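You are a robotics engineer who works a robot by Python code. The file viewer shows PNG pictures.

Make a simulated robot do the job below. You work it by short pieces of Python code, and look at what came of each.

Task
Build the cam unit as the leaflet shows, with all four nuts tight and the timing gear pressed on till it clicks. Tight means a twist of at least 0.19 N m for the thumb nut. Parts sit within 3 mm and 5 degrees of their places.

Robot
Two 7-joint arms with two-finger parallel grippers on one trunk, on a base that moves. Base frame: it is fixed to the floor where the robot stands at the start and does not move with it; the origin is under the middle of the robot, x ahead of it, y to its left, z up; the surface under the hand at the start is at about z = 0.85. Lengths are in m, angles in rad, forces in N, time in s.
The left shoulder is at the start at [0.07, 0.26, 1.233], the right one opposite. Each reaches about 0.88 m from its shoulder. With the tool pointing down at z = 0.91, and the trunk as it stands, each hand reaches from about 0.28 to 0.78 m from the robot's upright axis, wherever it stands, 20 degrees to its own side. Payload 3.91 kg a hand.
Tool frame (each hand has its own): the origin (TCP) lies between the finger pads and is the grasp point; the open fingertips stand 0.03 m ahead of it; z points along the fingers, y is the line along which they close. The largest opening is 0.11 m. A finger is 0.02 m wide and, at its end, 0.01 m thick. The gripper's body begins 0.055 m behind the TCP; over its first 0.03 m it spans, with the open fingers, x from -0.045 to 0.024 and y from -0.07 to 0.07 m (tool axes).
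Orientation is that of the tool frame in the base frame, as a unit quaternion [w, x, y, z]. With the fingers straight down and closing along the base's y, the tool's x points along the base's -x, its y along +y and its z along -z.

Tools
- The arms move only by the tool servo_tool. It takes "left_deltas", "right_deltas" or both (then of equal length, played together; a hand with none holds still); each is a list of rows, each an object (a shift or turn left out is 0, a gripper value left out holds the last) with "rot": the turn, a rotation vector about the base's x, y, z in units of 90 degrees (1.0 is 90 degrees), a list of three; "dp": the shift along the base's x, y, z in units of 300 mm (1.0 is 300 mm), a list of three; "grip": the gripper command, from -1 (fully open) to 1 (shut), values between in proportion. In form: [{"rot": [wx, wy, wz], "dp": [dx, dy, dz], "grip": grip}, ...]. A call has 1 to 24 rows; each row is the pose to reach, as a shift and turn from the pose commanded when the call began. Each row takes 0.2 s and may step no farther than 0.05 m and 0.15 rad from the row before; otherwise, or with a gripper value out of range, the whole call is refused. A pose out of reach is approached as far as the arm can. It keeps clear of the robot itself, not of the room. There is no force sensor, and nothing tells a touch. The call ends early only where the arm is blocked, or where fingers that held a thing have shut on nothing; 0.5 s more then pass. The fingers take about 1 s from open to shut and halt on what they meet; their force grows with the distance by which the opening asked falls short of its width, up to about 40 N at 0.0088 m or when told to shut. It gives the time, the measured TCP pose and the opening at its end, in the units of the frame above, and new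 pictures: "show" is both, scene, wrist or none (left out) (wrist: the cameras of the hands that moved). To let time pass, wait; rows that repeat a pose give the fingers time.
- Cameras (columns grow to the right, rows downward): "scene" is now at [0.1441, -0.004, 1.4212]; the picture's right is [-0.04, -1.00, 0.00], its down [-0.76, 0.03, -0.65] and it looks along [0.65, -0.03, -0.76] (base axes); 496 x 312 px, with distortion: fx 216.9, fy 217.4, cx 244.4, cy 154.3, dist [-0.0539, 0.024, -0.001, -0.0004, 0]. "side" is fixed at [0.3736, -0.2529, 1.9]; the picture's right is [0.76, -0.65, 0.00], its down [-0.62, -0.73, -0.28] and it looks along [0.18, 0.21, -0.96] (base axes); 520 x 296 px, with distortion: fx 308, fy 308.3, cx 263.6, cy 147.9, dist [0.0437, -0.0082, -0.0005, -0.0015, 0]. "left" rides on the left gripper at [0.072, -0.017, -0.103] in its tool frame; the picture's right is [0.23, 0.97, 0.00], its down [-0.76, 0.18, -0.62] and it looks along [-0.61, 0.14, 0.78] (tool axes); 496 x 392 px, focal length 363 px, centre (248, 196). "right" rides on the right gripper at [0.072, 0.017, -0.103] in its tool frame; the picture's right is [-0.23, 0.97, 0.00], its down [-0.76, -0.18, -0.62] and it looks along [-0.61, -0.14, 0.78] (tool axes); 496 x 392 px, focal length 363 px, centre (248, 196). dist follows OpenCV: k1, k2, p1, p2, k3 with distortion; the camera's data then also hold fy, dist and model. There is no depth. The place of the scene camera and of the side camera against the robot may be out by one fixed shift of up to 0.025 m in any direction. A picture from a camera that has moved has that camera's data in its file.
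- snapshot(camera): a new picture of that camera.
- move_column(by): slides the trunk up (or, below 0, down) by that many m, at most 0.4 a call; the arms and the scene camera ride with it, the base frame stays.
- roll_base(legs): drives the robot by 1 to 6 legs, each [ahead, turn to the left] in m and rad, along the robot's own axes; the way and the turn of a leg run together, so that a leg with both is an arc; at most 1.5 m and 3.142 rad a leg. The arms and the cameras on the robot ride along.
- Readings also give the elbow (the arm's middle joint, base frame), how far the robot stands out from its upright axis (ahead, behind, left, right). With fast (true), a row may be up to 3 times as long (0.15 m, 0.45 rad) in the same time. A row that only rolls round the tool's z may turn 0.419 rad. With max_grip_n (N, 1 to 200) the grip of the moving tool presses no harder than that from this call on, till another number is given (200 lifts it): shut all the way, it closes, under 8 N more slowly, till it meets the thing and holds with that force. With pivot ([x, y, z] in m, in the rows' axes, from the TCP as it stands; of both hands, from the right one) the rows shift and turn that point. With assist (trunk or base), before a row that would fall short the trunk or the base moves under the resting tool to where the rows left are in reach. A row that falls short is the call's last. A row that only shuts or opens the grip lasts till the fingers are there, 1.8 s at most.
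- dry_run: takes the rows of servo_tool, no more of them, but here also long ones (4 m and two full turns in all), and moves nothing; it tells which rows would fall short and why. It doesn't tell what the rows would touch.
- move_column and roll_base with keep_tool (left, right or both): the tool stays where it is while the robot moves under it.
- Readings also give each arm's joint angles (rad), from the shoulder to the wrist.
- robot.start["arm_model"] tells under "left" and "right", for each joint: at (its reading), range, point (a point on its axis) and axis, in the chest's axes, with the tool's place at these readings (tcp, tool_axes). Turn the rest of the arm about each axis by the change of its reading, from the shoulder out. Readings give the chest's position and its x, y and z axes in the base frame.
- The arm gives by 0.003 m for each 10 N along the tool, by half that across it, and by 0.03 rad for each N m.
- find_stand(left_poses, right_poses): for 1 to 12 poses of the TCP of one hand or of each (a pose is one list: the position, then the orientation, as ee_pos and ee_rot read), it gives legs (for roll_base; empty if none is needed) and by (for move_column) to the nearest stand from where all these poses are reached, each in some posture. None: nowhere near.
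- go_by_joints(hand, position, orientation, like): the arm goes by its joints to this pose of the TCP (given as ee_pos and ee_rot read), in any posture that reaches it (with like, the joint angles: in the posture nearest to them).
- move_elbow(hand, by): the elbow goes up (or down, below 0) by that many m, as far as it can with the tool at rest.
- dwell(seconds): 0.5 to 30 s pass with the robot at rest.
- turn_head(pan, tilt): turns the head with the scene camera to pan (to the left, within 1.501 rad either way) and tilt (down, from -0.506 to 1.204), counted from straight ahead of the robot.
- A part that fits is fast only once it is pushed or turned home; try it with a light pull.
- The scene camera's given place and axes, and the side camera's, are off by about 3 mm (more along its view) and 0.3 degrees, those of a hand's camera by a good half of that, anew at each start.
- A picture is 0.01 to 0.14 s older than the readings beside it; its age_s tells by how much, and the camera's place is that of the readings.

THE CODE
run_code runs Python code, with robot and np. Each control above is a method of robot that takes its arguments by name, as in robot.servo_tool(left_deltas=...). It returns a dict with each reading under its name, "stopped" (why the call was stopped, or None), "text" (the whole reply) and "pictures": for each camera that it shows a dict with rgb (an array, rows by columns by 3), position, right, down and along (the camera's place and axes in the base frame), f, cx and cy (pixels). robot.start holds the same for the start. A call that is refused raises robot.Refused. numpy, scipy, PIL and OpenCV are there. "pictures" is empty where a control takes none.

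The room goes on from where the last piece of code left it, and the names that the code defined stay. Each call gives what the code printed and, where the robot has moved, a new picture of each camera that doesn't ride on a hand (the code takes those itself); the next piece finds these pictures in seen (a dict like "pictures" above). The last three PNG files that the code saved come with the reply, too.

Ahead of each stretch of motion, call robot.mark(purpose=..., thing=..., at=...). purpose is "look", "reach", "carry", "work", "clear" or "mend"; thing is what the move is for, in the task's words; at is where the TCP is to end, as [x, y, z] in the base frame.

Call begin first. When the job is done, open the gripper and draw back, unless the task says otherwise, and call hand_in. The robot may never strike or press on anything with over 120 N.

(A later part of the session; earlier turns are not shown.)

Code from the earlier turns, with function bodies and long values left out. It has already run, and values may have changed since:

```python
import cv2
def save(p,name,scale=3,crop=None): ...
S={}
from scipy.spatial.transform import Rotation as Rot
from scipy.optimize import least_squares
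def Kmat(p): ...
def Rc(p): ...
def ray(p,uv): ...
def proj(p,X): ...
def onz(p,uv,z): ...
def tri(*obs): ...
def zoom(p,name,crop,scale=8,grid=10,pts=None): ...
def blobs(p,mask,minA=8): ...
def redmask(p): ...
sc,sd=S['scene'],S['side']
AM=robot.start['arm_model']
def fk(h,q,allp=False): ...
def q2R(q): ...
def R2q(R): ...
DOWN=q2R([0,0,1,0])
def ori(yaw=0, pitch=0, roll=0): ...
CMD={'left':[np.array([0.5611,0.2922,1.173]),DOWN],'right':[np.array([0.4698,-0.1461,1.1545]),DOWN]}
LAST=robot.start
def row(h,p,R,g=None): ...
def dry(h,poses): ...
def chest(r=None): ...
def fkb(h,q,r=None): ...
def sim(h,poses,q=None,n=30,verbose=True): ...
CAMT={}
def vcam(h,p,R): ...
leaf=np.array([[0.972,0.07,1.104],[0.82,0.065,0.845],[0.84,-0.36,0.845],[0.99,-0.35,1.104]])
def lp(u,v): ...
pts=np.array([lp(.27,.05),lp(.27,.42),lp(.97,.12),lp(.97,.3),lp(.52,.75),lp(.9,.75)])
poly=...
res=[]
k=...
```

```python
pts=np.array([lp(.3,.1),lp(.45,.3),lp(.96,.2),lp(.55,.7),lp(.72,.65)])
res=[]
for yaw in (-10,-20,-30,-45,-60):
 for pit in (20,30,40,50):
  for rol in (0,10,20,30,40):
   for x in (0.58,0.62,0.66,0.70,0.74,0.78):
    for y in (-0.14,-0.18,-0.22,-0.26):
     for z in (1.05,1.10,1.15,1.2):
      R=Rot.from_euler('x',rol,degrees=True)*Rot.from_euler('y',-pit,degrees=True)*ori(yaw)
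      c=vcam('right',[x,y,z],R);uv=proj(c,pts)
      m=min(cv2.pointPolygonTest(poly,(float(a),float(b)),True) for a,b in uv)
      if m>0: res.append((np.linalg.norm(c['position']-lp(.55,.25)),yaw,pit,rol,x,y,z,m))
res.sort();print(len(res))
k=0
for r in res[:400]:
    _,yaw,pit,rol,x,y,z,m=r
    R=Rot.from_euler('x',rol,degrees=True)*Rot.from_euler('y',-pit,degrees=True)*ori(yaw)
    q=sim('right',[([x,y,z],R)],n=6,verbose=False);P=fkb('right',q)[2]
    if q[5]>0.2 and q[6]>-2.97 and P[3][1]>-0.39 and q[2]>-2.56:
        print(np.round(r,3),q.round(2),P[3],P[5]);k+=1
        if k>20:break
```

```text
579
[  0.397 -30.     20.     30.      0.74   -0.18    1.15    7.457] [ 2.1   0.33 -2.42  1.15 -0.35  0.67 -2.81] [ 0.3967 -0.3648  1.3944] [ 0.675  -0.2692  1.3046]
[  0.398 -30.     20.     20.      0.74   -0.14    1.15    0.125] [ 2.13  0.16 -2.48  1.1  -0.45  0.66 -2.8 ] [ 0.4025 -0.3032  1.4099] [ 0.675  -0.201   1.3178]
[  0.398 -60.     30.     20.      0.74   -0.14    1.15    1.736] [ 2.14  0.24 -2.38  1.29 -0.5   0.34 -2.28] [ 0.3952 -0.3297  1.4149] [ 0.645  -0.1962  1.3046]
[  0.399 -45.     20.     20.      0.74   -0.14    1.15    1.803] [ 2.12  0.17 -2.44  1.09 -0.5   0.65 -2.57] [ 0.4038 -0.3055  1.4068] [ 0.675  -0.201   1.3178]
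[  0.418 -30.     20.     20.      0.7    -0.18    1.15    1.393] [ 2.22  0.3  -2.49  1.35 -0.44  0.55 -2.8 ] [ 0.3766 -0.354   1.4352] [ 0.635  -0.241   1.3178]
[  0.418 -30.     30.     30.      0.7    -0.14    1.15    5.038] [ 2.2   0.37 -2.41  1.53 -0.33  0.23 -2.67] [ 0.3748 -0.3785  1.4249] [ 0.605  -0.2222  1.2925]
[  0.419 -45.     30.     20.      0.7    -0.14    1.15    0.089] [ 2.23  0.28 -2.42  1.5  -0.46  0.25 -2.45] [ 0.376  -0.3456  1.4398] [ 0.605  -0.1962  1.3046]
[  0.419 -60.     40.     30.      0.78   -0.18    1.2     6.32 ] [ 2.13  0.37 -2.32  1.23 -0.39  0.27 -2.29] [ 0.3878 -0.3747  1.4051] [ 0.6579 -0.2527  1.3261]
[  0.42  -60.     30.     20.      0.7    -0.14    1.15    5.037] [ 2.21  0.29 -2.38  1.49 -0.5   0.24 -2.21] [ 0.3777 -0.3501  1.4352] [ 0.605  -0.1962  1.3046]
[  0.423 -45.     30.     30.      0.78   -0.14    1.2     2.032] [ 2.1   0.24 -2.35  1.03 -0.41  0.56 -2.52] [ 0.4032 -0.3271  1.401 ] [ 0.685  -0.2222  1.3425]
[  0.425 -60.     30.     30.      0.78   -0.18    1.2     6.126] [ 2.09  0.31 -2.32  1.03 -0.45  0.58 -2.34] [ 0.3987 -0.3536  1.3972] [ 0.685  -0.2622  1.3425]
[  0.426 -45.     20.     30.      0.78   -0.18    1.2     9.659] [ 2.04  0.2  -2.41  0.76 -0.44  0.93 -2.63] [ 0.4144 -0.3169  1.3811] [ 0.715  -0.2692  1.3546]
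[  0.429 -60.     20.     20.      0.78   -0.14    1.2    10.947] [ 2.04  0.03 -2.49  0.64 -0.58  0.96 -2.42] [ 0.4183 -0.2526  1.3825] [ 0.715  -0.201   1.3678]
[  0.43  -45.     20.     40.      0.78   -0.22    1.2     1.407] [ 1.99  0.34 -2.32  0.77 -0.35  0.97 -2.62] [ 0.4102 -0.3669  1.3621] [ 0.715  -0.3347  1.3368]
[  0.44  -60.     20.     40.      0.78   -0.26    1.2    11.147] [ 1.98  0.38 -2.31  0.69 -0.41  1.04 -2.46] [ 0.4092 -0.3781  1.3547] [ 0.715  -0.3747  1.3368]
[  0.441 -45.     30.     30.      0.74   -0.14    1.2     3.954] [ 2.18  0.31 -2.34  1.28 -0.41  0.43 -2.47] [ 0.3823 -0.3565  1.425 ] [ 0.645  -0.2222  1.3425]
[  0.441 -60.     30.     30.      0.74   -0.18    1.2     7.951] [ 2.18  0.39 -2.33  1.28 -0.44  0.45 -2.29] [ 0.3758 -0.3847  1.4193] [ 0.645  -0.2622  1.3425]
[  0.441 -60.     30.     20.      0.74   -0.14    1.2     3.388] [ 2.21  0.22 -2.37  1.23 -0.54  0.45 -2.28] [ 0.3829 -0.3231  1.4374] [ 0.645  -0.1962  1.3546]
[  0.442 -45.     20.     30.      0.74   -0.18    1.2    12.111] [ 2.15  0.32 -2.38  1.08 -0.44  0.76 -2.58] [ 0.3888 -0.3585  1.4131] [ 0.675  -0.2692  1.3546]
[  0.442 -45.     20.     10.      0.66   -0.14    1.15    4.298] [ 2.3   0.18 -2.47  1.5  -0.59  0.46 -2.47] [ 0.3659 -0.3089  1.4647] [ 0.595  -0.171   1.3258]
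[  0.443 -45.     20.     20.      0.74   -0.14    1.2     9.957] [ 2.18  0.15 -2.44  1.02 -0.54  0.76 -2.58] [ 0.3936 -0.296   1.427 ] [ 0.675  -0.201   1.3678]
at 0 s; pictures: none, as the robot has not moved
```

```python
pts=np.array([lp(.3,.1),lp(.3,.35),lp(.47,.4),lp(.72,.12),lp(.72,.3),lp(.62,.7)])
res=[]
for yaw in (-20,-30,-45):
 for pit in (15,20,25,30,35):
  for rol in (0,10,20,30):
   for x in (0.70,0.74,0.78,0.80):
    for y in (-0.1,-0.14,-0.18,-0.22):
     for z in (1.0,1.04,1.08):
      R=Rot.from_euler('x',rol,degrees=True)*Rot.from_euler('y',-pit,degrees=True)*ori(yaw)
      c=vcam('right',[x,y,z],R);uv=proj(c,pts)
      m=min(cv2.pointPolygonTest(poly,(float(a),float(b)),True) for a,b in uv)
      if m>0: res.append((np.linalg.norm(c['position']-lp(.42,.2)),yaw,pit,rol,x,y,z,m))
res.sort();print(len(res))
k=0
for r in res[:400]:
    _,yaw,pit,rol,x,y,z,m=r
    R=Rot.from_euler('x',rol,degrees=True)*Rot.from_euler('y',-pit,degrees=True)*ori(yaw)
    q=sim('right',[([x,y,z],R)],n=6,verbose=False);P=fkb('right',q)[2]
    if q[5]>0.2 and q[6]>-2.97 and P[3][1]>-0.39 and q[2]>-2.56:
        print(np.round(r,3),q.round(2),P[3],P[5]);k+=1
        if k>12:break
sim('left',[([0.585,0.21,0.98],ori(-90)),([0.555,0.176,0.9],ori(-90)),([0.58,-0.085,0.95],ori(-90)),([0.74,0.08,0.91],ori(-90))])
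c=vcam('left',[0.555,0.18,0.97],ori(-90))
print(proj(c,[[.605,.227,.885],[.605,.177,.885],[.555,.227,.885],[.555,.177,.885],[.58,.013,.89]]))
```

```text
16
[  0.311 -45.     30.     30.      0.8    -0.14    1.08    0.238] [ 1.88  0.22 -2.36  0.96 -0.31  0.44 -2.57] [ 0.4323 -0.3226  1.326 ] [ 0.705  -0.2222  1.2225]
[  0.318 -45.     35.     30.      0.78   -0.14    1.08    5.693] [ 1.94  0.29 -2.37  1.19 -0.28  0.21 -2.53] [ 0.422  -0.3468  1.3442] [ 0.671  -0.2178  1.2148]
[  0.348 -45.     25.     30.      0.74   -0.18    1.08    1.676] [ 2.    0.39 -2.39  1.27 -0.31  0.4  -2.58] [ 0.4058 -0.383   1.3593] [ 0.6597 -0.2661  1.2291]
[  0.349 -45.     20.     30.      0.74   -0.18    1.08    0.146] [ 1.98  0.36 -2.39  1.17 -0.34  0.55 -2.61] [ 0.4111 -0.3728  1.3546] [ 0.675  -0.2692  1.2346]
[0.585 0.21  0.98 ] q [ 1.94  0.32 -2.27  1.53 -1.01  0.37  1.2 ] elbow [0.419 0.356 1.347] wrist [0.585 0.21  1.17 ] err 0.0
[0.555 0.176 0.9  ] q [ 1.79  0.27 -2.26  1.59 -0.94  0.2   1.31] elbow [0.436 0.338 1.294] wrist [0.555 0.176 1.09 ] err 0.0
[ 0.58  -0.085  0.95 ] q [ 1.76 -0.4  -2.26  0.84 -1.06  0.63  1.36] elbow [0.406 0.09  1.276] wrist [ 0.585 -0.077  1.141] err 0.016
[0.74 0.08 0.91] q [ 1.56 -0.22 -2.57  0.29  0.07  1.31  1.84] elbow [0.43  0.139 1.226] wrist [0.719 0.027 1.212] err 0.5719
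[[373.8672  13.5213]
 [334.4697 109.3405]
 [271.8898 -14.0161]
 [246.9374  89.5887]
 [231.1967 288.9249]]
at 0 s; pictures: none, as the robot has not moved
```

```python
def P7(p,R): return [float(v) for v in p]+R2q(R)
LP=[([0.555,0.227,0.9],ori(-90)),([0.58,-0.09,0.92],ori(-90)),([0.58,-0.09,1.0],ori(-90)),([0.745,0.08,0.90],ori(-90)),([0.69,0.155,0.885],ori(-60)),([0.575,0.286,0.885],ori(-60)),([0.55,0.05,0.97],ori(0)),([0.55,0.05,0.97],ori(-180))]
RP=[([0.56,-0.27,0.885],ori(-90)),([0.65,-0.34,0.885],ori(-120)),([0.58,0.05,0.97],ori(0)),([0.58,-0.12,0.97],ori(0)),([0.73,-0.127,0.885],ori(-30)),([0.72,-0.247,0.885],ori(-30))]
print(robot.find_stand(left_poses=[P7(*a) for a in LP],right_poses=[P7(*a) for a in RP])['text'])
from scipy.optimize import minimize
def bestik(h,p,R,base=(0,0,0),cz=1.232,q0=None):
    Rb=Rot.from_euler('z',base[2]);pc=Rb.inv().apply(np.array(p)-[base[0],base[1],cz]);Rt=Rb.inv()*R
    rg=np.array(AM[h]['range']);best=None
    for j7 in (-2.5,-1,1,2.5):
        q=np.array([1.9,0.3,-2.2,1.5,-0.9,0.4,j7]) if q0 is None else np.array(q0)
        def f(q):
            pp,RR=fk(h,q);m=np.minimum(q-rg[:,0],rg[:,1]-q)
            return np.r_[100*(pp-pc),30*(Rot.from_matrix(RR)*Rt.inv()).as_rotvec(),0.3*np.exp(-m/0.12)]
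        s=least_squares(f,q,max_nfev=60)
        if best is None or s.cost<best.cost: best=s
        if q0 is not None: break
    q=best.x;m=np.minimum(q-rg[:,0],rg[:,1]-q)
    el=Rb.apply(fk(h,q,True)[2][3])+[base[0],base[1],cz]
    return q.round(2),round(m.min(),2),round(np.abs(best.fun[:3]).max()/100,4),el.round(3)
for base in ((0.06,0,0),(0.1,0,0)):
    print(base)
    for p,R in LP: print('L',p,*bestik('left',p,R,base))
    for p,R in RP: print('R',p,*bestik('right',p,R,base))
```

```text
legs: [[0.0, -0.321], [0.2372, 0.0], [0.0, 0.321]]
by: -0.3
(0.06, 0, 0)
L [0.555, 0.227, 0.9] [ 1.76  0.49 -2.15  1.87 -1.06  0.02  1.33] 0.41 0.0 [0.473 0.415 1.281]
L [0.58, -0.09, 0.92] [ 1.65 -0.31 -1.95  1.09 -1.25  0.25  1.43] 0.09 0.0001 [0.481 0.118 1.249]
L [0.58, -0.09, 1.0] [ 1.85 -0.3  -1.96  1.18 -1.23  0.43  1.5 ] 0.1 0.0 [0.472 0.122 1.319]
L [0.745, 0.08, 0.9] [ 1.56 -0.26 -2.56  0.44 -0.98  0.85  0.98] 0.01 0.0011 [0.49  0.145 1.203]
L [0.69, 0.155, 0.885] [ 1.65  0.13 -2.16  1.1  -1.07  0.32  1.55] 0.39 0.0 [0.508 0.284 1.244]
L [0.575, 0.286, 0.885] [ 1.72  0.6  -2.15  1.76 -1.06  0.03  1.65] 0.4 0.0 [0.455 0.454 1.264]
L [0.55, 0.05, 0.97] [ 2.1  -0.08 -2.42  1.79 -0.62  0.35 -2.9 ] 0.1 0.0 [0.466 0.209 1.401]
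L [0.55, 0.05, 0.97] [ 1.92  0.06 -2.1   1.76 -1.01  0.25  0.11] 0.46 0.0 [0.492 0.254 1.347]
R [0.56, -0.27, 0.885] [ 1.72  0.59 -2.15  1.83 -1.06  0.   -1.94] 0.4 0.0 [ 0.458 -0.448  1.265]
R [0.65, -0.34, 0.885] [ 1.69  0.57 -2.16  1.37 -1.07  0.2  -1.8 ] 0.39 0.0 [ 0.462 -0.443  1.253]
R [0.58, 0.05, 0.97] [ 2.03 -0.3  -2.38  1.44 -0.65  0.54 -2.89] 0.1 0.0 [ 0.458 -0.126  1.368]
R [0.58, -0.12, 0.97] [ 1.72  0.28 -1.81  1.7  -1.36  0.12  2.98] 0.02 0.0002 [ 0.498 -0.337  1.281]
R [0.73, -0.127, 0.885] [ 1.52 -0.09 -2.09  0.51 -1.26  0.42  2.78] 0.21 0.0 [ 0.503 -0.198  1.199]
R [0.72, -0.247, 0.885] [ 1.57  0.25 -2.01  0.86 -1.22  0.28  2.76] 0.24 0.0 [ 0.504 -0.325  1.217]
(0.1, 0, 0)
L [0.555, 0.227, 0.9] [ 1.77  0.52 -2.15  2.03 -1.06 -0.05  1.44] 0.4 0.0 [0.508 0.425 1.282]
L [0.58, -0.09, 0.92] [ 1.67 -0.27 -1.92  1.31 -1.23  0.19  1.6 ] 0.13 0.0 [0.526 0.13  1.257]
L [0.58, -0.09, 1.0] [ 1.87 -0.26 -1.92  1.39 -1.2   0.36  1.66] 0.14 0.0 [0.514 0.134 1.329]
L [0.745, 0.08, 0.9] [ 1.64 -0.09 -2.2   0.84 -1.11  0.46  1.02] 0.31 0.0 [0.545 0.201 1.238]
L [0.69, 0.155, 0.885] [ 1.68  0.21 -2.14  1.35 -1.05  0.22  1.69] 0.41 0.0 [0.545 0.313 1.256]
L [0.575, 0.286, 0.885] [ 1.73  0.65 -2.16  1.93 -1.07 -0.04  1.75] 0.4 0.0 [0.484 0.47  1.265]
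L [0.55, 0.05, 0.97] [ 2.09 -0.05 -2.32  1.93 -0.7   0.25 -2.82] 0.18 0.0 [0.508 0.22  1.4  ]
L [0.55, 0.05, 0.97] [ 1.94  0.06 -2.08  1.91 -1.    0.19  0.24] 0.46 0.0 [0.529 0.256 1.354]
R [0.56, -0.27, 0.885] [ 1.73  0.63 -2.16  1.99 -1.07 -0.07 -1.84] 0.4 0.0 [ 0.49  -0.462  1.266]
R [0.65, -0.34, 0.885] [ 1.71  0.65 -2.15  1.57 -1.07  0.11 -1.7 ] 0.39 0.0 [ 0.485 -0.47   1.259]
R [0.58, 0.05, 0.97] [ 2.03 -0.26 -2.26  1.58 -0.75  0.43 -2.84] 0.14 0.0 [ 0.501 -0.14   1.372]
R [0.58, -0.12, 0.97] [ 2.12  0.07 -2.47  1.94 -0.61  0.26 -2.98] 0.03 0.0001 [ 0.505 -0.268  1.411]
R [0.73, -0.127, 0.885] [ 1.75  0.   -2.46  1.15 -0.78  0.49 -2.91] 0.09 0.0001 [ 0.547 -0.241  1.275]
R [0.72, -0.247, 0.885] [ 1.53  0.39 -1.83  1.15 -1.31  0.08  2.87] 0.13 0.0 [ 0.531 -0.375  1.21 ]
at 0 s; pictures: scene, side
```

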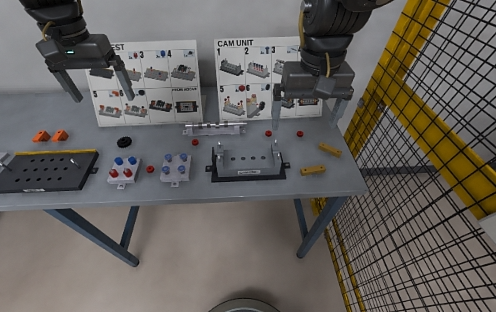

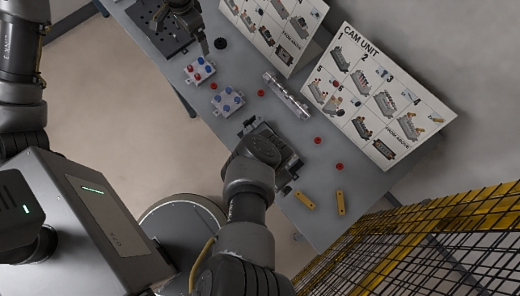

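```python
for base,cz in (((0.1,0,0),1.08),((0.1,0,0),0.98)):
    print(base,cz)
    for p,R in LP: print('L',p,*bestik('left',p,R,base,cz,q0=[2.2,0.3,-2.2,1.5,-0.9,0.6,1.2]))
    for p,R in RP: print('R',p,*bestik('right',p,R,base,cz,q0=[2.2,0.3,-2.2,1.5,-0.9,0.6,-2.]))
```

```text
(0.1, 0, 0) 1.08
L [0.555, 0.227, 0.9] [ 2.18  0.52 -2.17  2.13 -1.08  0.3   1.52] 0.39 0.0 [0.459 0.427 1.26 ]
L [0.58, -0.09, 0.92] [ 2.05 -0.26 -1.91  1.4  -1.18  0.54  1.68] 0.14 0.0 [0.493 0.136 1.236]
L [0.58, -0.09, 1.0] [ 2.24 -0.27 -1.94  1.34 -1.16  0.75  1.64] 0.13 0.0 [0.457 0.132 1.293]
L [0.745, 0.08, 0.9] [ 1.95 -0.09 -2.27  0.97 -1.15  0.71  1.08] 0.3 0.0 [0.526 0.203 1.2  ]
L [0.69, 0.155, 0.885] [ 2.01  0.21 -2.19  1.47 -1.09  0.48  1.77] 0.37 0.0 [0.517 0.314 1.225]
L [0.575, 0.286, 0.885] [ 2.15  0.65 -2.22  2.05 -1.13  0.28  1.84] 0.34 0.0 [0.445 0.469 1.237]
L [0.55, 0.05, 0.97] [ 1.97  0.15 -1.56  1.79 -1.55  0.41  3.2 ] -0.2 0.0083 [0.519 0.286 1.226]
L [0.55, 0.05, 0.97] [ 2.3   0.09 -2.04  1.91 -0.96  0.56  0.25] 0.49 0.0 [0.462 0.268 1.323]
R [0.56, -0.27, 0.885] [ 2.15  0.63 -2.2   2.11 -1.11  0.26 -1.74] 0.36 0.0 [ 0.448 -0.462  1.241]
R [0.65, -0.34, 0.885] [ 2.09  0.64 -2.26  1.68 -1.17  0.37 -1.64] 0.3 0.0 [ 0.456 -0.466  1.221]
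R [0.58, 0.05, 0.97] [ 2.38 -0.23 -2.25  1.59 -0.64  0.76 -2.8 ] 0.17 0.0 [ 0.435 -0.15   1.329]
R [0.58, -0.12, 0.97] [ 2.48  0.09 -2.47  1.94 -0.56  0.62 -2.97] 0.04 0.0001 [ 0.42  -0.274  1.365]
R [0.73, -0.127, 0.885] [ 2.05  0.02 -2.45  1.27 -0.85  0.69 -2.89] 0.11 0.0001 [ 0.517 -0.248  1.233]
R [0.72, -0.247, 0.885] [ 2.11  0.24 -2.56  1.42 -0.79  0.63 -3.02] -0.02 0.0003 [ 0.501 -0.334  1.25 ]
(0.1, 0, 0) 0.98
L [0.555, 0.227, 0.9] [ 2.43  0.5  -2.19  2.07 -1.09  0.57  1.47] 0.38 0.0 [0.409 0.419 1.228]
L [0.58, -0.09, 0.92] [ 2.29 -0.27 -1.96  1.32 -1.15  0.81  1.63] 0.13 0.0 [0.446 0.13  1.205]
L [0.58, -0.09, 1.0] [ 2.53 -0.33 -2.19  1.24 -0.87  1.14  1.7 ] 0.08 0.0001 [0.386 0.115 1.256]
L [0.745, 0.08, 0.9] [ 2.1  -0.17 -2.4   0.84 -1.24  0.99  0.95] 0.17 0.0 [0.499 0.174 1.148]
L [0.69, 0.155, 0.885] [ 2.21  0.17 -2.24  1.41 -1.13  0.7   1.71] 0.32 0.0 [0.484 0.299 1.189]
L [0.575, 0.286, 0.885] [ 2.4   0.61 -2.25  2.   -1.16  0.53  1.79] 0.31 0.0 [0.404 0.456 1.206]
L [0.55, 0.05, 0.97] [ 2.25  0.13 -1.66  1.69 -1.49  0.68  3.12] -0.12 0.0022 [0.466 0.28  1.217]
L [0.55, 0.05, 0.97] [ 2.5   0.09 -2.05  1.78 -0.99  0.83  0.14] 0.47 0.0 [0.408 0.267 1.276]
R [0.56, -0.27, 0.885] [ 2.41  0.59 -2.23  2.06 -1.14  0.53 -1.78] 0.33 0.0 [ 0.403 -0.451  1.211]
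R [0.65, -0.34, 0.885] [ 2.31  0.57 -2.33  1.62 -1.23  0.58 -1.7 ] 0.23 0.0 [ 0.429 -0.446  1.187]
R [0.58, 0.05, 0.97] [ 2.58 -0.24 -2.31  1.49 -0.53  1.04 -2.79] 0.16 0.0 [ 0.382 -0.148  1.275]
R [0.58, -0.12, 0.97] [ 2.69  0.06 -2.52  1.83 -0.5   0.9  -3.  ] 0.01 0.0002 [ 0.358 -0.265  1.31 ]
R [0.73, -0.127, 0.885] [ 2.22 -0.02 -2.5   1.22 -0.87  0.91 -2.93] 0.07 0.0001 [ 0.486 -0.234  1.189]
R [0.72, -0.247, 0.885] [ 2.29  0.19 -2.61  1.38 -0.83  0.84 -3.06] -0.06 0.0006 [ 0.469 -0.318  1.207]
at 0 s; pictures: none, as the robot has not moved
```

```python
RP2=[([0.555,0.227,0.9],ori(-90)),([0.605,0.227,0.97],ori(-90)),([0.58,-0.09,0.92],ori(-90)),([0.745,0.08,0.90],ori(-90)),([0.56,-0.27,0.885],ori(-90)),([0.65,-0.34,0.885],ori(-120)),([0.58,0.05,0.97],ori(0)),([0.58,-0.12,0.97],ori(0)),([0.58,-0.12,0.97],ori(-180)),([0.72,-0.247,0.885],ori(-90)),([0.575,0.286,0.885],ori(-60)),([0.685,0.39,0.88],ori(30,45)),([0.70,0.40,0.885],ori(-30)),([0.58,-0.2,0.94],ori(90,45)*Rot.from_euler('z',180,degrees=True))]
for base,cz in (((0.13,0.03,0.4),1.08),((0.15,0.05,0.5),1.08)):
    print(base,cz)
    for p,R in RP2: print('R',p,*bestik('right',p,R,base,cz,q0=[2.2,0.3,-2.2,1.5,-0.9,0.6,-1.5]))
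print(onz(sc,(408/3,790/3),0),onz(sc,(900/3,765/3),0),onz(sc,(745/3,895/3),0.3))
```

```text
(0.13, 0.03, 0.4) 1.08
R [0.555, 0.227, 0.9] [ 2.08 -0.07 -1.99  1.71 -1.04  0.44 -0.95] 0.33 0.0 [ 0.581 -0.001  1.252]
R [0.605, 0.227, 0.97] [ 2.22 -0.06 -2.08  1.54 -1.04  0.66 -1.13] 0.34 0.0 [ 0.56  -0.016  1.295]
R [0.58, -0.09, 0.92] [ 2.4   0.7  -2.3   2.46 -1.02  0.29 -1.13] 0.05 0.0001 [ 0.586 -0.306  1.291]
R [0.745, 0.08, 0.9] [ 2.06  0.29 -2.21  1.52 -1.11  0.49 -1.55] 0.36 0.0 [ 0.638 -0.13   1.236]
R [0.56, -0.27, 0.885] [ 2.74  1.36 -2.55  2.57 -1.51  0.26 -1.63] -0.06 0.0012 [ 0.494 -0.497  1.157]
R [0.65, -0.34, 0.885] [ 2.76  1.42 -2.64  2.09 -1.6   0.18 -1.64] -0.14 0.0039 [ 0.489 -0.504  1.138]
R [0.58, 0.05, 0.97] [ 2.35  0.37 -2.09  2.17 -1.    0.49 -2.55] 0.34 0.0 [ 0.585 -0.18   1.325]
R [0.58, -0.12, 0.97] [ 2.58  0.8  -2.29  2.46 -1.12  0.47 -2.8 ] 0.05 0.0001 [ 0.549 -0.353  1.306]
R [0.58, -0.12, 0.97] [ 2.58  0.8  -2.3   2.46 -1.11  0.47  0.34] 0.06 0.0001 [ 0.548 -0.353  1.307]
R [0.72, -0.247, 0.885] [ 2.33  1.1  -2.4   1.93 -1.33  0.25 -2.02] 0.13 0.0 [ 0.566 -0.423  1.195]
R [0.575, 0.286, 0.885] [ 1.98 -0.21 -1.98  1.37 -1.16  0.48 -1.66] 0.19 0.0 [0.567 0.048 1.212]
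R [0.685, 0.39, 0.88] [ 2.02 -0.44 -2.39  1.27 -0.77 -0.13 -3.01] -0.04 0.0004 [0.511 0.104 1.204]
R [0.7, 0.4, 0.885] [ 1.83 -0.55 -2.76  0.5  -0.57  1.17 -2.15] -0.2 0.0211 [0.503 0.131 1.134]
R [0.58, -0.2, 0.94] [ 0.65  1.95 -0.77  2.37 -0.56  0.52 -1.91] 0.14 0.0 [ 0.385 -0.535  1.189]
(0.15, 0.05, 0.5) 1.08
R [0.555, 0.227, 0.9] [ 2.14  0.05 -2.04  1.95 -0.97  0.38 -0.76] 0.46 0.0 [0.62  0.018 1.273]
R [0.605, 0.227, 0.97] [ 2.28  0.1  -2.09  1.8  -0.99  0.59 -0.95] 0.48 0.0 [ 0.604 -0.012  1.314]
R [0.58, -0.09, 0.92] [ 2.61  0.81 -2.52  2.63 -0.98  0.26 -1.07] -0.12 0.0019 [ 0.603 -0.298  1.303]
R [0.745, 0.08, 0.9] [ 2.12  0.5  -2.22  1.78 -1.12  0.39 -1.43] 0.35 0.0 [ 0.679 -0.14   1.243]
R [0.56, -0.27, 0.885] [ 3.01  1.48 -2.69  2.71 -1.68  0.35 -1.5 ] -0.21 0.0249 [ 0.546 -0.458  1.124]
R [0.65, -0.34, 0.885] [ 2.89  1.48 -2.76  2.1  -1.74  0.16 -1.58] -0.27 0.0521 [ 0.55  -0.456  1.117]
R [0.58, 0.05, 0.97] [ 2.47  0.49 -2.17  2.38 -0.94  0.46 -2.42] 0.14 0.0 [ 0.612 -0.171  1.339]
R [0.58, -0.12, 0.97] [ 2.84  0.93 -2.49  2.62 -1.12  0.5  -2.74] -0.11 0.0015 [ 0.56  -0.356  1.302]
R [0.58, -0.12, 0.97] [ 2.84  0.93 -2.49  2.62 -1.12  0.5   0.4 ] -0.11 0.0015 [ 0.56  -0.356  1.302]
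R [0.72, -0.247, 0.885] [ 2.64  1.35 -2.57  2.05 -1.53  0.2  -2.04] -0.06 0.0008 [ 0.574 -0.432  1.155]
R [0.575, 0.286, 0.885] [ 2.05 -0.06 -2.03  1.67 -1.04  0.43 -1.43] 0.34 0.0 [0.611 0.061 1.24 ]
R [0.685, 0.39, 0.88] [ 2.05 -0.29 -2.32  1.53 -0.88 -0.27 -2.89] 0.11 0.0 [0.559 0.126 1.226]
R [0.7, 0.4, 0.885] [ 1.87 -0.45 -2.62  0.62 -0.86  1.07 -2.35] -0.05 0.0022 [0.538 0.168 1.154]
R [0.58, -0.2, 0.94] [ 0.68  2.25 -1.11  2.42 -0.31  0.59 -2.05] 0.1 0.0 [ 0.377 -0.479  1.256]
[0.5136 0.6446 0.    ] [ 0.5219 -0.3683  0.    ] [ 0.2721 -0.0272  0.3   ]
at 0 s; pictures: none, as the robot has not moved
```

```python
def bestik(h,p,R,base=(0,0,0),cz=1.232,q0=None):
    Rb=Rot.from_euler('z',base[2]);pc=Rb.inv().apply(np.array(p)-[base[0],base[1],cz]);Rt=Rb.inv()*R
    rg=np.array(AM[h]['range'])
    def f(q):
        pp,RR,P,_=fk(h,q,True);m=np.minimum(q-rg[:,0],rg[:,1]-q);ey=Rb.apply(P[3])[1]+base[1]
        return np.r_[100*(pp-pc),30*(Rot.from_matrix(RR)*Rt.inv()).as_rotvec(),0.3*np.exp(-m/0.12),0.3*np.exp(-(ey+0.39)/0.02)]
    best=least_squares(f,np.array(q0),max_nfev=60)
    q=best.x;m=np.minimum(q-rg[:,0],rg[:,1]-q)
    el=Rb.apply(fk(h,q,True)[2][3])+[base[0],base[1],cz]
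    return q.round(2),round(m.min(),2),round(np.abs(best.fun[:3]).max()/100,4),el.round(3)
LP=[([0.555,0.227,0.9],ori(-90)),([0.58,-0.09,0.92],ori(-90)),([0.745,0.08,0.90],ori(-90)),([0.745,0.08,1.0],ori(-90)),([0.575,0.286,0.885],ori(-60)),([0.55,0.05,0.97],ori(-90)),([0.685,0.41,0.88],ori(-45,50)),([0.58,-0.21,0.95],ori(-90,-40)),([0.58,-0.21,0.95],ori(-270,40))]
for base,cz in (((0.11,0,0),1.08),((0.12,-0.01,-0.15),1.08),((0.13,-0.02,-0.3),1.08)):
    print(base,cz)
    for p,R in LP: print('L',p,*bestik('left',p,R,base,cz,q0=[2.2,0.3,-2.2,1.5,-0.9,0.6,0.5]))
    for p,R in RP: print('R',p,*bestik('right',p,R,base,cz,q0=[2.2,0.3,-2.2,1.5,-0.9,0.6,-2.]))
```

```text
(0.11, 0, 0) 1.08
L [0.555, 0.227, 0.9] [ 2.18  0.53 -2.16  2.17 -1.07  0.29  1.55] 0.35 0.0 [0.467 0.429 1.261]
L [0.58, -0.09, 0.92] [ 2.06 -0.25 -1.9   1.44 -1.18  0.52  1.72] 0.15 0.0 [0.502 0.138 1.239]
L [0.745, 0.08, 0.9] [ 1.97 -0.06 -2.24  1.06 -1.14  0.68  1.13] 0.32 0.0 [0.534 0.214 1.207]
L [0.745, 0.08, 1.0] [ 2.13 -0.13 -2.35  0.94 -1.21  0.93  1.02] 0.22 0.0 [0.506 0.189 1.26 ]
L [0.575, 0.286, 0.885] [ 2.16  0.66 -2.22  2.09 -1.12  0.27  1.86] 0.34 0.0 [0.452 0.472 1.238]
L [0.55, 0.05, 0.97] [ 2.31  0.1  -2.03  1.95 -0.95  0.55  1.85] 0.5 0.0 [0.47  0.269 1.325]
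L [0.685, 0.41, 0.88] [ 1.55  1.3  -1.65  1.77 -0.64  0.23  1.34] 0.75 0.0 [0.311 0.616 1.076]
L [0.58, -0.21, 0.95] [ 2.17 -0.73 -2.08  0.97 -1.61  0.77  1.35] -0.32 0.0891 [ 0.408 -0.011  1.216]
L [0.58, -0.21, 0.95] [ 1.87 -0.74 -2.69  0.45  1.14  2.21  0.53] -0.34 0.0644 [ 0.446 -0.005  1.132]
R [0.56, -0.27, 0.885] [ 2.38  0.42 -2.64  2.16 -0.67  0.29 -1.67] -0.07 0.0014 [ 0.443 -0.4    1.315]
R [0.65, -0.34, 0.885] [ 2.28  0.45 -2.71  1.77 -0.73  0.49 -1.47] -0.14 0.0037 [ 0.46  -0.414  1.285]
R [0.58, 0.05, 0.97] [ 2.38 -0.22 -2.22  1.63 -0.67  0.74 -2.78] 0.18 0.0 [ 0.445 -0.154  1.33 ]
R [0.58, -0.12, 0.97] [ 2.49  0.1  -2.45  1.97 -0.58  0.6  -2.95] 0.05 0.0001 [ 0.428 -0.279  1.367]
R [0.73, -0.127, 0.885] [ 2.06  0.04 -2.42  1.32 -0.86  0.66 -2.87] 0.13 0.0 [ 0.525 -0.255  1.237]
R [0.72, -0.247, 0.885] [ 2.13  0.26 -2.54  1.47 -0.81  0.6  -3.  ] -0.0 0.0002 [ 0.508 -0.341  1.254]
(0.12, -0.01, -0.15) 1.08
L [0.555, 0.227, 0.9] [ 2.27  0.76 -2.23  2.36 -1.13  0.25  1.64] 0.15 0.0 [0.496 0.442 1.254]
L [0.58, -0.09, 0.92] [ 2.13 -0.06 -2.    1.73 -1.03  0.49  1.95] 0.34 0.0 [0.542 0.139 1.27 ]
L [0.745, 0.08, 0.9] [ 2.03  0.24 -2.22  1.41 -1.11  0.52  1.3 ] 0.35 0.0 [0.576 0.249 1.23 ]
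L [0.745, 0.08, 1.0] [ 2.22  0.18 -2.28  1.33 -1.17  0.75  1.22] 0.28 0.0 [0.543 0.234 1.292]
L [0.575, 0.286, 0.885] [ 2.26  0.91 -2.29  2.27 -1.21  0.22  1.92] 0.24 0.0 [0.473 0.489 1.224]
L [0.55, 0.05, 0.97] [ 2.34  0.29 -2.05  2.16 -0.97  0.49  1.99] 0.36 0.0 [0.512 0.276 1.329]
L [0.685, 0.41, 0.88] [ 1.39  1.59 -1.49  1.87 -0.63  0.25  1.32] 0.64 0.0 [0.308 0.608 1.078]
L [0.58, -0.21, 0.95] [ 2.17 -0.7  -2.28  1.   -1.59  0.95  1.37] -0.3 0.0583 [ 0.425 -0.057  1.218]
L [0.58, -0.21, 0.95] [ 1.86 -0.67 -2.73  0.52  1.11  2.2   0.59] -0.27 0.0209 [ 0.472 -0.048  1.136]
R [0.56, -0.27, 0.885] [ 2.33  0.22 -2.56  2.06 -0.59  0.36 -1.66] 0.0 0.0004 [ 0.426 -0.387  1.317]
R [0.65, -0.34, 0.885] [ 2.22  0.25 -2.64  1.66 -0.65  0.55 -1.44] -0.08 0.0014 [ 0.446 -0.404  1.282]
R [0.58, 0.05, 0.97] [ 2.35 -0.38 -2.11  1.45 -0.75  0.8  -2.89] 0.02 0.0001 [ 0.426 -0.153  1.309]
R [0.58, -0.12, 0.97] [ 2.5  -0.11 -2.45  1.85 -0.41  0.68 -2.93] 0.07 0.0001 [ 0.398 -0.255  1.366]
R [0.73, -0.127, 0.885] [ 2.03 -0.2  -2.45  1.13 -0.79  0.79 -2.89] 0.11 0.0001 [ 0.5   -0.235  1.222]
R [0.72, -0.247, 0.885] [ 2.09  0.03 -2.54  1.32 -0.73  0.71 -2.99] 0.01 0.0002 [ 0.489 -0.322  1.245]
(0.13, -0.02, -0.3) 1.08
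L [0.555, 0.227, 0.9] [ 2.47  0.98 -2.4   2.54 -1.18  0.23  1.7 ] -0.02 0.0004 [0.516 0.449 1.245]
L [0.58, -0.09, 0.92] [ 2.19  0.12 -2.06  1.96 -0.97  0.42  2.12] 0.5 0.0 [0.582 0.132 1.288]
L [0.745, 0.08, 0.9] [ 2.1   0.5  -2.23  1.68 -1.14  0.42  1.41] 0.33 0.0 [0.613 0.272 1.237]
L [0.745, 0.08, 1.0] [ 2.31  0.44 -2.3   1.61 -1.19  0.64  1.34] 0.27 0.0 [0.577 0.262 1.302]
L [0.575, 0.286, 0.885] [ 2.49  1.19 -2.42  2.43 -1.36  0.21  1.95] 0.08 0.0001 [0.486 0.502 1.192]
L [0.55, 0.05, 0.97] [ 2.44  0.46 -2.13  2.36 -0.94  0.46  2.12] 0.16 0.0 [0.544 0.274 1.338]
L [0.685, 0.41, 0.88] [ 1.82  1.89 -1.81  1.92 -0.79  0.28  1.22] 0.59 0.0 [0.302 0.585 1.051]
L [0.58, -0.21, 0.95] [ 2.18 -0.66 -2.47  1.08 -1.54  1.13  1.41] -0.26 0.0306 [ 0.438 -0.102  1.224]
L [0.58, -0.21, 0.95] [ 2.31 -0.68 -2.61  1.23 -1.04  1.29 -1.39] -0.28 0.0277 [ 0.416 -0.099  1.252]
R [0.56, -0.27, 0.885] [ 2.3   0.04 -2.49  1.94 -0.55  0.42 -1.67] 0.07 0.0001 [ 0.407 -0.375  1.314]
R [0.65, -0.34, 0.885] [ 2.17  0.06 -2.58  1.53 -0.63  0.63 -1.45] -0.01 0.0005 [ 0.431 -0.393  1.272]
R [0.58, 0.05, 0.97] [ 2.36 -0.54 -2.04  1.29 -0.8   0.86 -2.99] -0.14 0.0022 [ 0.403 -0.149  1.29 ]
R [0.58, -0.12, 0.97] [ 2.52 -0.28 -2.42  1.72 -0.3   0.75 -2.91] 0.09 0.0 [ 0.374 -0.238  1.357]
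R [0.73, -0.127, 0.885] [ 1.99 -0.43 -2.51  0.9  -0.75  0.94 -2.92] -0.03 0.0004 [ 0.474 -0.215  1.195]
R [0.72, -0.247, 0.885] [ 2.05 -0.19 -2.56  1.15 -0.66  0.83 -2.99] 0.01 0.0003 [ 0.469 -0.303  1.228]
at 0 s; pictures: none, as the robot has not moved
```

```python
RP2=[([0.555,0.227,0.9],ori(-90)),([0.58,-0.09,0.92],ori(-90)),([0.745,0.08,0.90],ori(-90)),([0.56,-0.27,0.885],ori(-90)),([0.65,-0.34,0.885],ori(-120)),([0.58,0.05,0.97],ori(0)),([0.58,-0.12,0.97],ori(0)),([0.55,-0.12,0.97],ori(-180)),([0.72,-0.247,0.885],ori(-90)),([0.575,0.286,0.885],ori(-60)),([0.685,0.385,0.88],ori(45,45)),([0.685,0.385,0.88],ori(-135,-45)),([0.58,-0.2,0.95],ori(-90,-45)),([0.58,-0.2,0.95],ori(90,45))]
for base,cz in (((0.08,0.22,0),1.08),((0.11,0.25,-0.05),1.08),((0.1,0.3,-0.15),1.08)):
    print(base,cz)
    for p,R in RP2:
        rr=[bestik('right',p,R,base,cz,q0=[2.2,0.3,-2.2,1.5,-0.9,0.6,j]) for j in (-1.5,1.5)]
        print('R',p,*max(rr,key=lambda r:r[1]-100*r[2]))
```

```text
(0.08, 0.22, 0) 1.08
R [0.555, 0.227, 0.9] [ 2.09 -0.06 -2.01  1.71 -1.03  0.45 -1.37] 0.34 0.0 [0.484 0.009 1.254]
R [0.58, -0.09, 0.92] [ 2.22  0.65 -2.25  1.92 -1.16  0.39 -1.97] 0.31 0.0 [ 0.412 -0.251  1.256]
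R [0.745, 0.08, 0.9] [ 1.93 -0.01 -2.3   0.92 -1.19  0.72 -2.21] 0.27 0.0 [ 0.511 -0.014  1.194]
R [0.56, -0.27, 0.885] [ 2.24  1.   -2.38  1.74 -1.3   0.3  -2.5 ] 0.17 0.0 [ 0.339 -0.347  1.2  ]
R [0.65, -0.34, 0.885] [ 2.02  0.8  -2.38  1.07 -1.3   0.5  -2.41] 0.16 0.0 [ 0.412 -0.295  1.183]
R [0.58, 0.05, 0.97] [ 2.12  0.4  -1.88  1.84 -1.35  0.46  2.99] 0.02 0.0002 [ 0.461 -0.161  1.261]
R [0.58, -0.12, 0.97] [ 2.35  0.68 -2.31  1.87 -1.22  0.5   2.63] 0.25 0.0 [ 0.384 -0.259  1.284]
R [0.55, -0.12, 0.97] [ 2.4   0.73 -2.3   2.   -1.21  0.48 -0.44] 0.25 0.0 [ 0.366 -0.274  1.286]
R [0.72, -0.247, 0.885] [ 1.93  0.53 -2.39  0.89 -1.26  0.63 -2.81] 0.17 0.0 [ 0.474 -0.212  1.177]
R [0.575, 0.286, 0.885] [ 1.98 -0.21 -1.96  1.43 -1.15  0.46 -2.01] 0.19 0.0 [0.489 0.066 1.215]
R [0.685, 0.385, 0.88] [ 1.54 -0.06 -1.54  1.38 -0.92 -0.48  2.04] 0.34 0.0 [0.525 0.015 1.069]
R [0.685, 0.385, 0.88] [ 1.54 -0.06 -1.53  1.38 -0.92 -0.48 -1.1 ] 0.34 0.0 [0.525 0.015 1.068]
R [0.58, -0.2, 0.95] [ 2.21  1.11 -2.31  1.54 -0.99  0.98 -2.52] 0.26 0.0 [ 0.313 -0.369  1.175]
R [0.58, -0.2, 0.95] [ 2.21  1.11 -2.31  1.54 -0.99  0.98  0.62] 0.26 0.0 [ 0.313 -0.37   1.175]
(0.11, 0.25, -0.05) 1.08
R [0.555, 0.227, 0.9] [ 2.11 -0.03 -1.99  1.84 -1.01  0.41 -1.32] 0.37 0.0 [0.499 0.01  1.262]
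R [0.58, -0.09, 0.92] [ 2.24  0.68 -2.26  1.98 -1.17  0.37 -2.  ] 0.3 0.0 [ 0.409 -0.247  1.256]
R [0.745, 0.08, 0.9] [ 1.97  0.06 -2.25  1.11 -1.14  0.64 -2.14] 0.31 0.0 [ 0.523 -0.029  1.21 ]
R [0.56, -0.27, 0.885] [ 2.25  1.02 -2.38  1.74 -1.31  0.29 -2.57] 0.16 0.0 [ 0.334 -0.333  1.198]
R [0.65, -0.34, 0.885] [ 2.02  0.8  -2.38  1.07 -1.3   0.5  -2.46] 0.16 0.0 [ 0.414 -0.282  1.182]
R [0.58, 0.05, 0.97] [ 2.13  0.44 -1.86  1.94 -1.35  0.46  3.  ] 0.0 0.0003 [ 0.465 -0.163  1.261]
R [0.58, -0.12, 0.97] [ 2.38  0.71 -2.31  1.92 -1.22  0.49  2.59] 0.24 0.0 [ 0.38  -0.253  1.284]
R [0.55, -0.12, 0.97] [ 2.42  0.76 -2.31  2.04 -1.22  0.48 -0.48] 0.24 0.0 [ 0.361 -0.267  1.285]
R [0.72, -0.247, 0.885] [ 1.95  0.55 -2.39  0.95 -1.24  0.61 -2.82] 0.17 0.0 [ 0.476 -0.209  1.182]
R [0.575, 0.286, 0.885] [ 2.   -0.17 -1.93  1.59 -1.12  0.42 -1.93] 0.23 0.0 [0.509 0.063 1.225]
R [0.685, 0.385, 0.88] [ 1.56 -0.04 -1.57  1.53 -0.93 -0.5   2.13] 0.36 0.0 [0.545 0.013 1.077]
R [0.685, 0.385, 0.88] [ 1.56 -0.04 -1.57  1.53 -0.93 -0.5  -1.01] 0.36 0.0 [0.545 0.013 1.077]
R [0.58, -0.2, 0.95] [ 2.17  1.11 -2.24  1.51 -1.11  1.   -2.65] 0.32 0.0 [ 0.317 -0.35   1.171]
R [0.58, -0.2, 0.95] [ 2.16  1.11 -2.23  1.5  -1.12  0.99  0.49] 0.33 0.0 [ 0.317 -0.35   1.17 ]
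(0.1, 0.3, -0.15) 1.08
R [0.555, 0.227, 0.9] [ 2.1  -0.03 -2.02  1.79 -1.01  0.42 -1.47] 0.37 0.0 [0.464 0.021 1.26 ]
R [0.58, -0.09, 0.92] [ 2.18  0.61 -2.26  1.77 -1.17  0.42 -2.21] 0.3 0.0 [ 0.374 -0.203  1.251]
R [0.745, 0.08, 0.9] [ 1.91 -0.08 -2.33  0.81 -1.2   0.77 -2.39] 0.24 0.0 [0.495 0.029 1.184]
R [0.56, -0.27, 0.885] [ 2.12  0.86 -2.36  1.46 -1.26  0.39 -2.77] 0.2 0.0 [ 0.323 -0.272  1.2  ]
R [0.65, -0.34, 0.885] [ 1.81  0.48 -2.61  0.47 -1.28  0.91 -2.74] -0.05 0.0026 [ 0.442 -0.177  1.136]
R [0.58, 0.05, 0.97] [ 2.21  0.37 -2.05  1.82 -1.2   0.52  2.82] 0.18 0.0 [ 0.41  -0.122  1.285]
R [0.58, -0.12, 0.97] [ 2.3   0.62 -2.32  1.7  -1.22  0.54  2.38] 0.24 0.0 [ 0.352 -0.203  1.279]
R [0.55, -0.12, 0.97] [ 2.35  0.68 -2.32  1.83 -1.22  0.51 -0.7 ] 0.24 0.0 [ 0.33  -0.22   1.282]
R [0.72, -0.247, 0.885] [ 1.81  0.3  -2.67  0.51 -1.13  0.99 -2.97] -0.11 0.0059 [ 0.474 -0.118  1.139]
R [0.575, 0.286, 0.885] [ 2.   -0.17 -1.94  1.56 -1.12  0.43 -2.06] 0.23 0.0 [0.479 0.074 1.224]
R [0.685, 0.385, 0.88] [ 1.64 -0.04 -1.7   1.52 -0.78 -0.37  2.1 ] 0.36 0.0 [0.509 0.022 1.103]
R [0.685, 0.385, 0.88] [ 1.55 -0.03 -1.56  1.51 -0.89 -0.43 -1.14] 0.37 0.0 [0.509 0.018 1.072]
R [0.58, -0.2, 0.95] [ 2.1   0.85 -2.41  1.18 -1.05  1.25 -2.83] 0.15 0.0 [ 0.329 -0.27   1.193]
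R [0.58, -0.2, 0.95] [ 2.05  0.84 -2.33  1.13 -1.2   1.23  0.19] 0.23 0.0 [ 0.336 -0.268  1.186]
at 0 s; pictures: none, as the robot has not moved
```

```python
G=np.array([[x,y,0] for x in np.arange(-0.3,0.51,0.1) for y in np.arange(0.4,1.11,0.1)])
zoom(sc,'a.png',(0,0,260,312),4,20,proj(sc,G));zoom(sd,'b.png',(0,0,260,296),4,20,proj(sd,G))
```

```text
at 0 s; pictures: a.png, b.png
```

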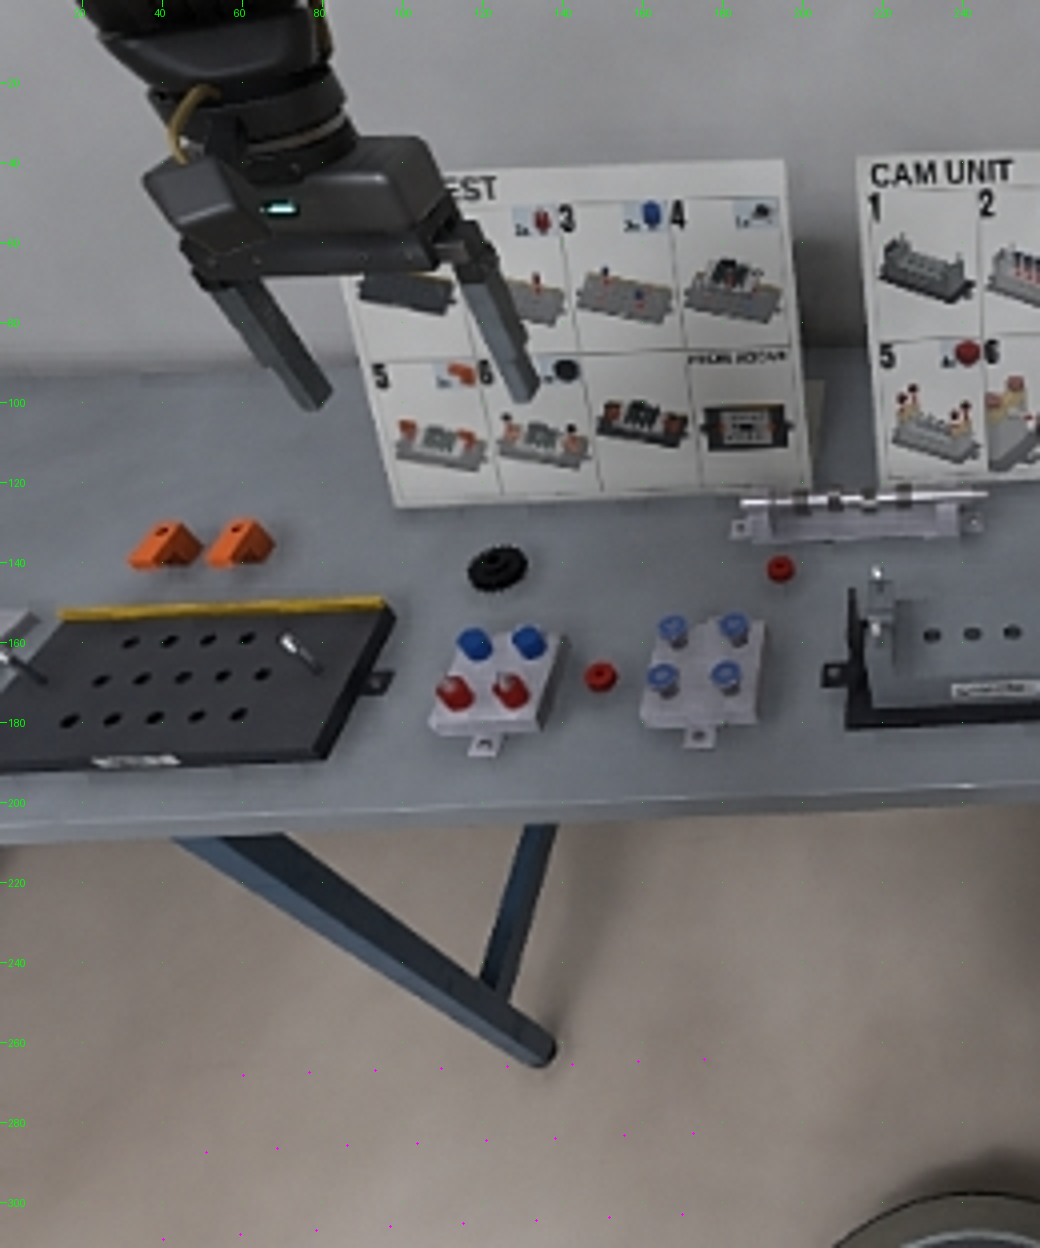

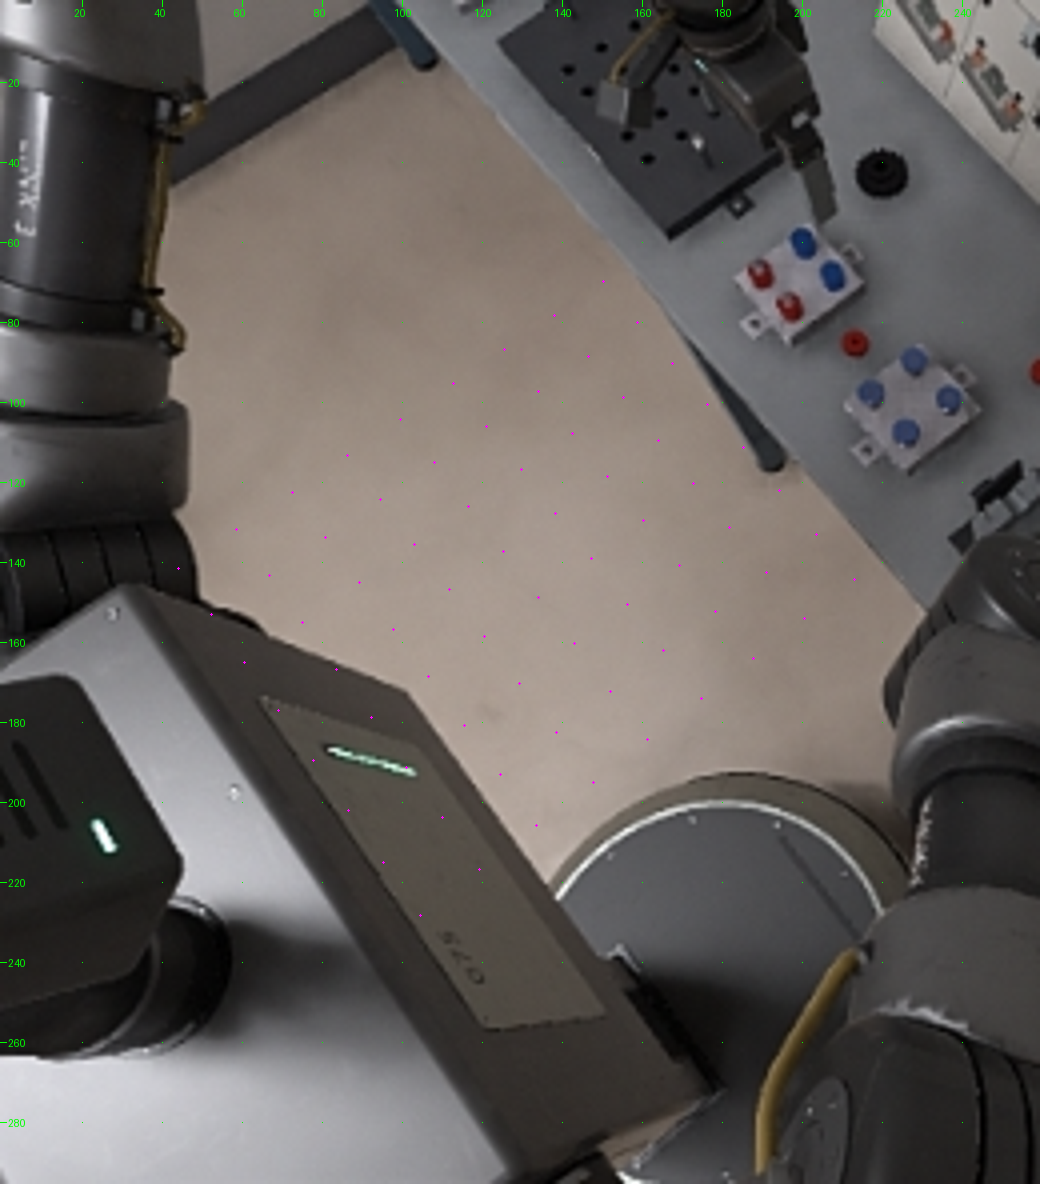

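```python
PICS=[]
def snap(h='right',tag=''):
    global LAST
    r=robot.snapshot(camera=h);p=r['pictures'][h]
    p['tag']=tag;p['read']={k:v for k,v in LAST.items() if k not in('pictures','text')}
    if h in CMD:
        p['cmd']=(CMD[h][0].copy(),CMD[h][1]);PICS.append(p);p['i']=len(PICS)-1
    return p
p0=snap('right','start')
robot.mark(purpose='reach',thing='tappets for the cam unit',at=[0.57,0.085,1.155])
r=robot.roll_base(legs=[[0,1.18],[0.25,0],[0,-1.176]]);LAST=r
print(r['text'])
CMD['right']=[np.array(r['right_ee_pos']),q2R(r['right_ee_rot'])];CMD['left']=[np.array(r['left_ee_pos']),q2R(r['left_ee_rot'])]
p1=snap('right','after drive');pl1=snap('left','after drive')
print({k:v for k,v in p1.items() if k in('position','right','down','along')})
save(p1,'r.png',2);save(pl1,'l.png',2)
```

```text
t: 8.1
left_ee_pos: [0.6484, 0.5308, 1.1726]
left_ee_rot: [0.0, -0.006, 1.0, 0.0]
left_width: 0.1096
left_joint angles: [2.232, 0.503, -2.08, 1.501, -1.463, 0.578, 2.452]
left_elbow: [0.4385, 0.654, 1.4332]
right_ee_pos: [0.5638, 0.0894, 1.1543]
right_ee_rot: [-0.001, -0.005, 1.0, 0.0]
right_width: 0.11
right_joint angles: [2.571, 0.148, -2.487, 1.977, -0.579, 0.675, -3.011]
right_elbow: [0.3911, -0.0647, 1.5383]
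trunk travel left (down, up): [-0.743, 0.197]
robot x, y, heading: [0.0911, 0.2324, 0.018]
stands out: [0.615, 0.284, 0.501, 0.37]
chest position: [0.0924, 0.2305, 1.2328]
chest axes: [[0.9999, 0.0123, -0.0002], [-0.0123, 0.9999, 0.0003], [0.0002, -0.0003, 1.0]]
head pan, tilt: [-0.044, 0.86]
{'position': array([0.4897, 0.107 , 1.2571]), 'right': array([0.2161, 0.9764, 0.0011]), 'down': array([ 0.7635, -0.1697,  0.6231]), 'along': array([ 0.6086, -0.1338, -0.7821])}
at 8 s; pictures: scene, side, r.png, l.png
```

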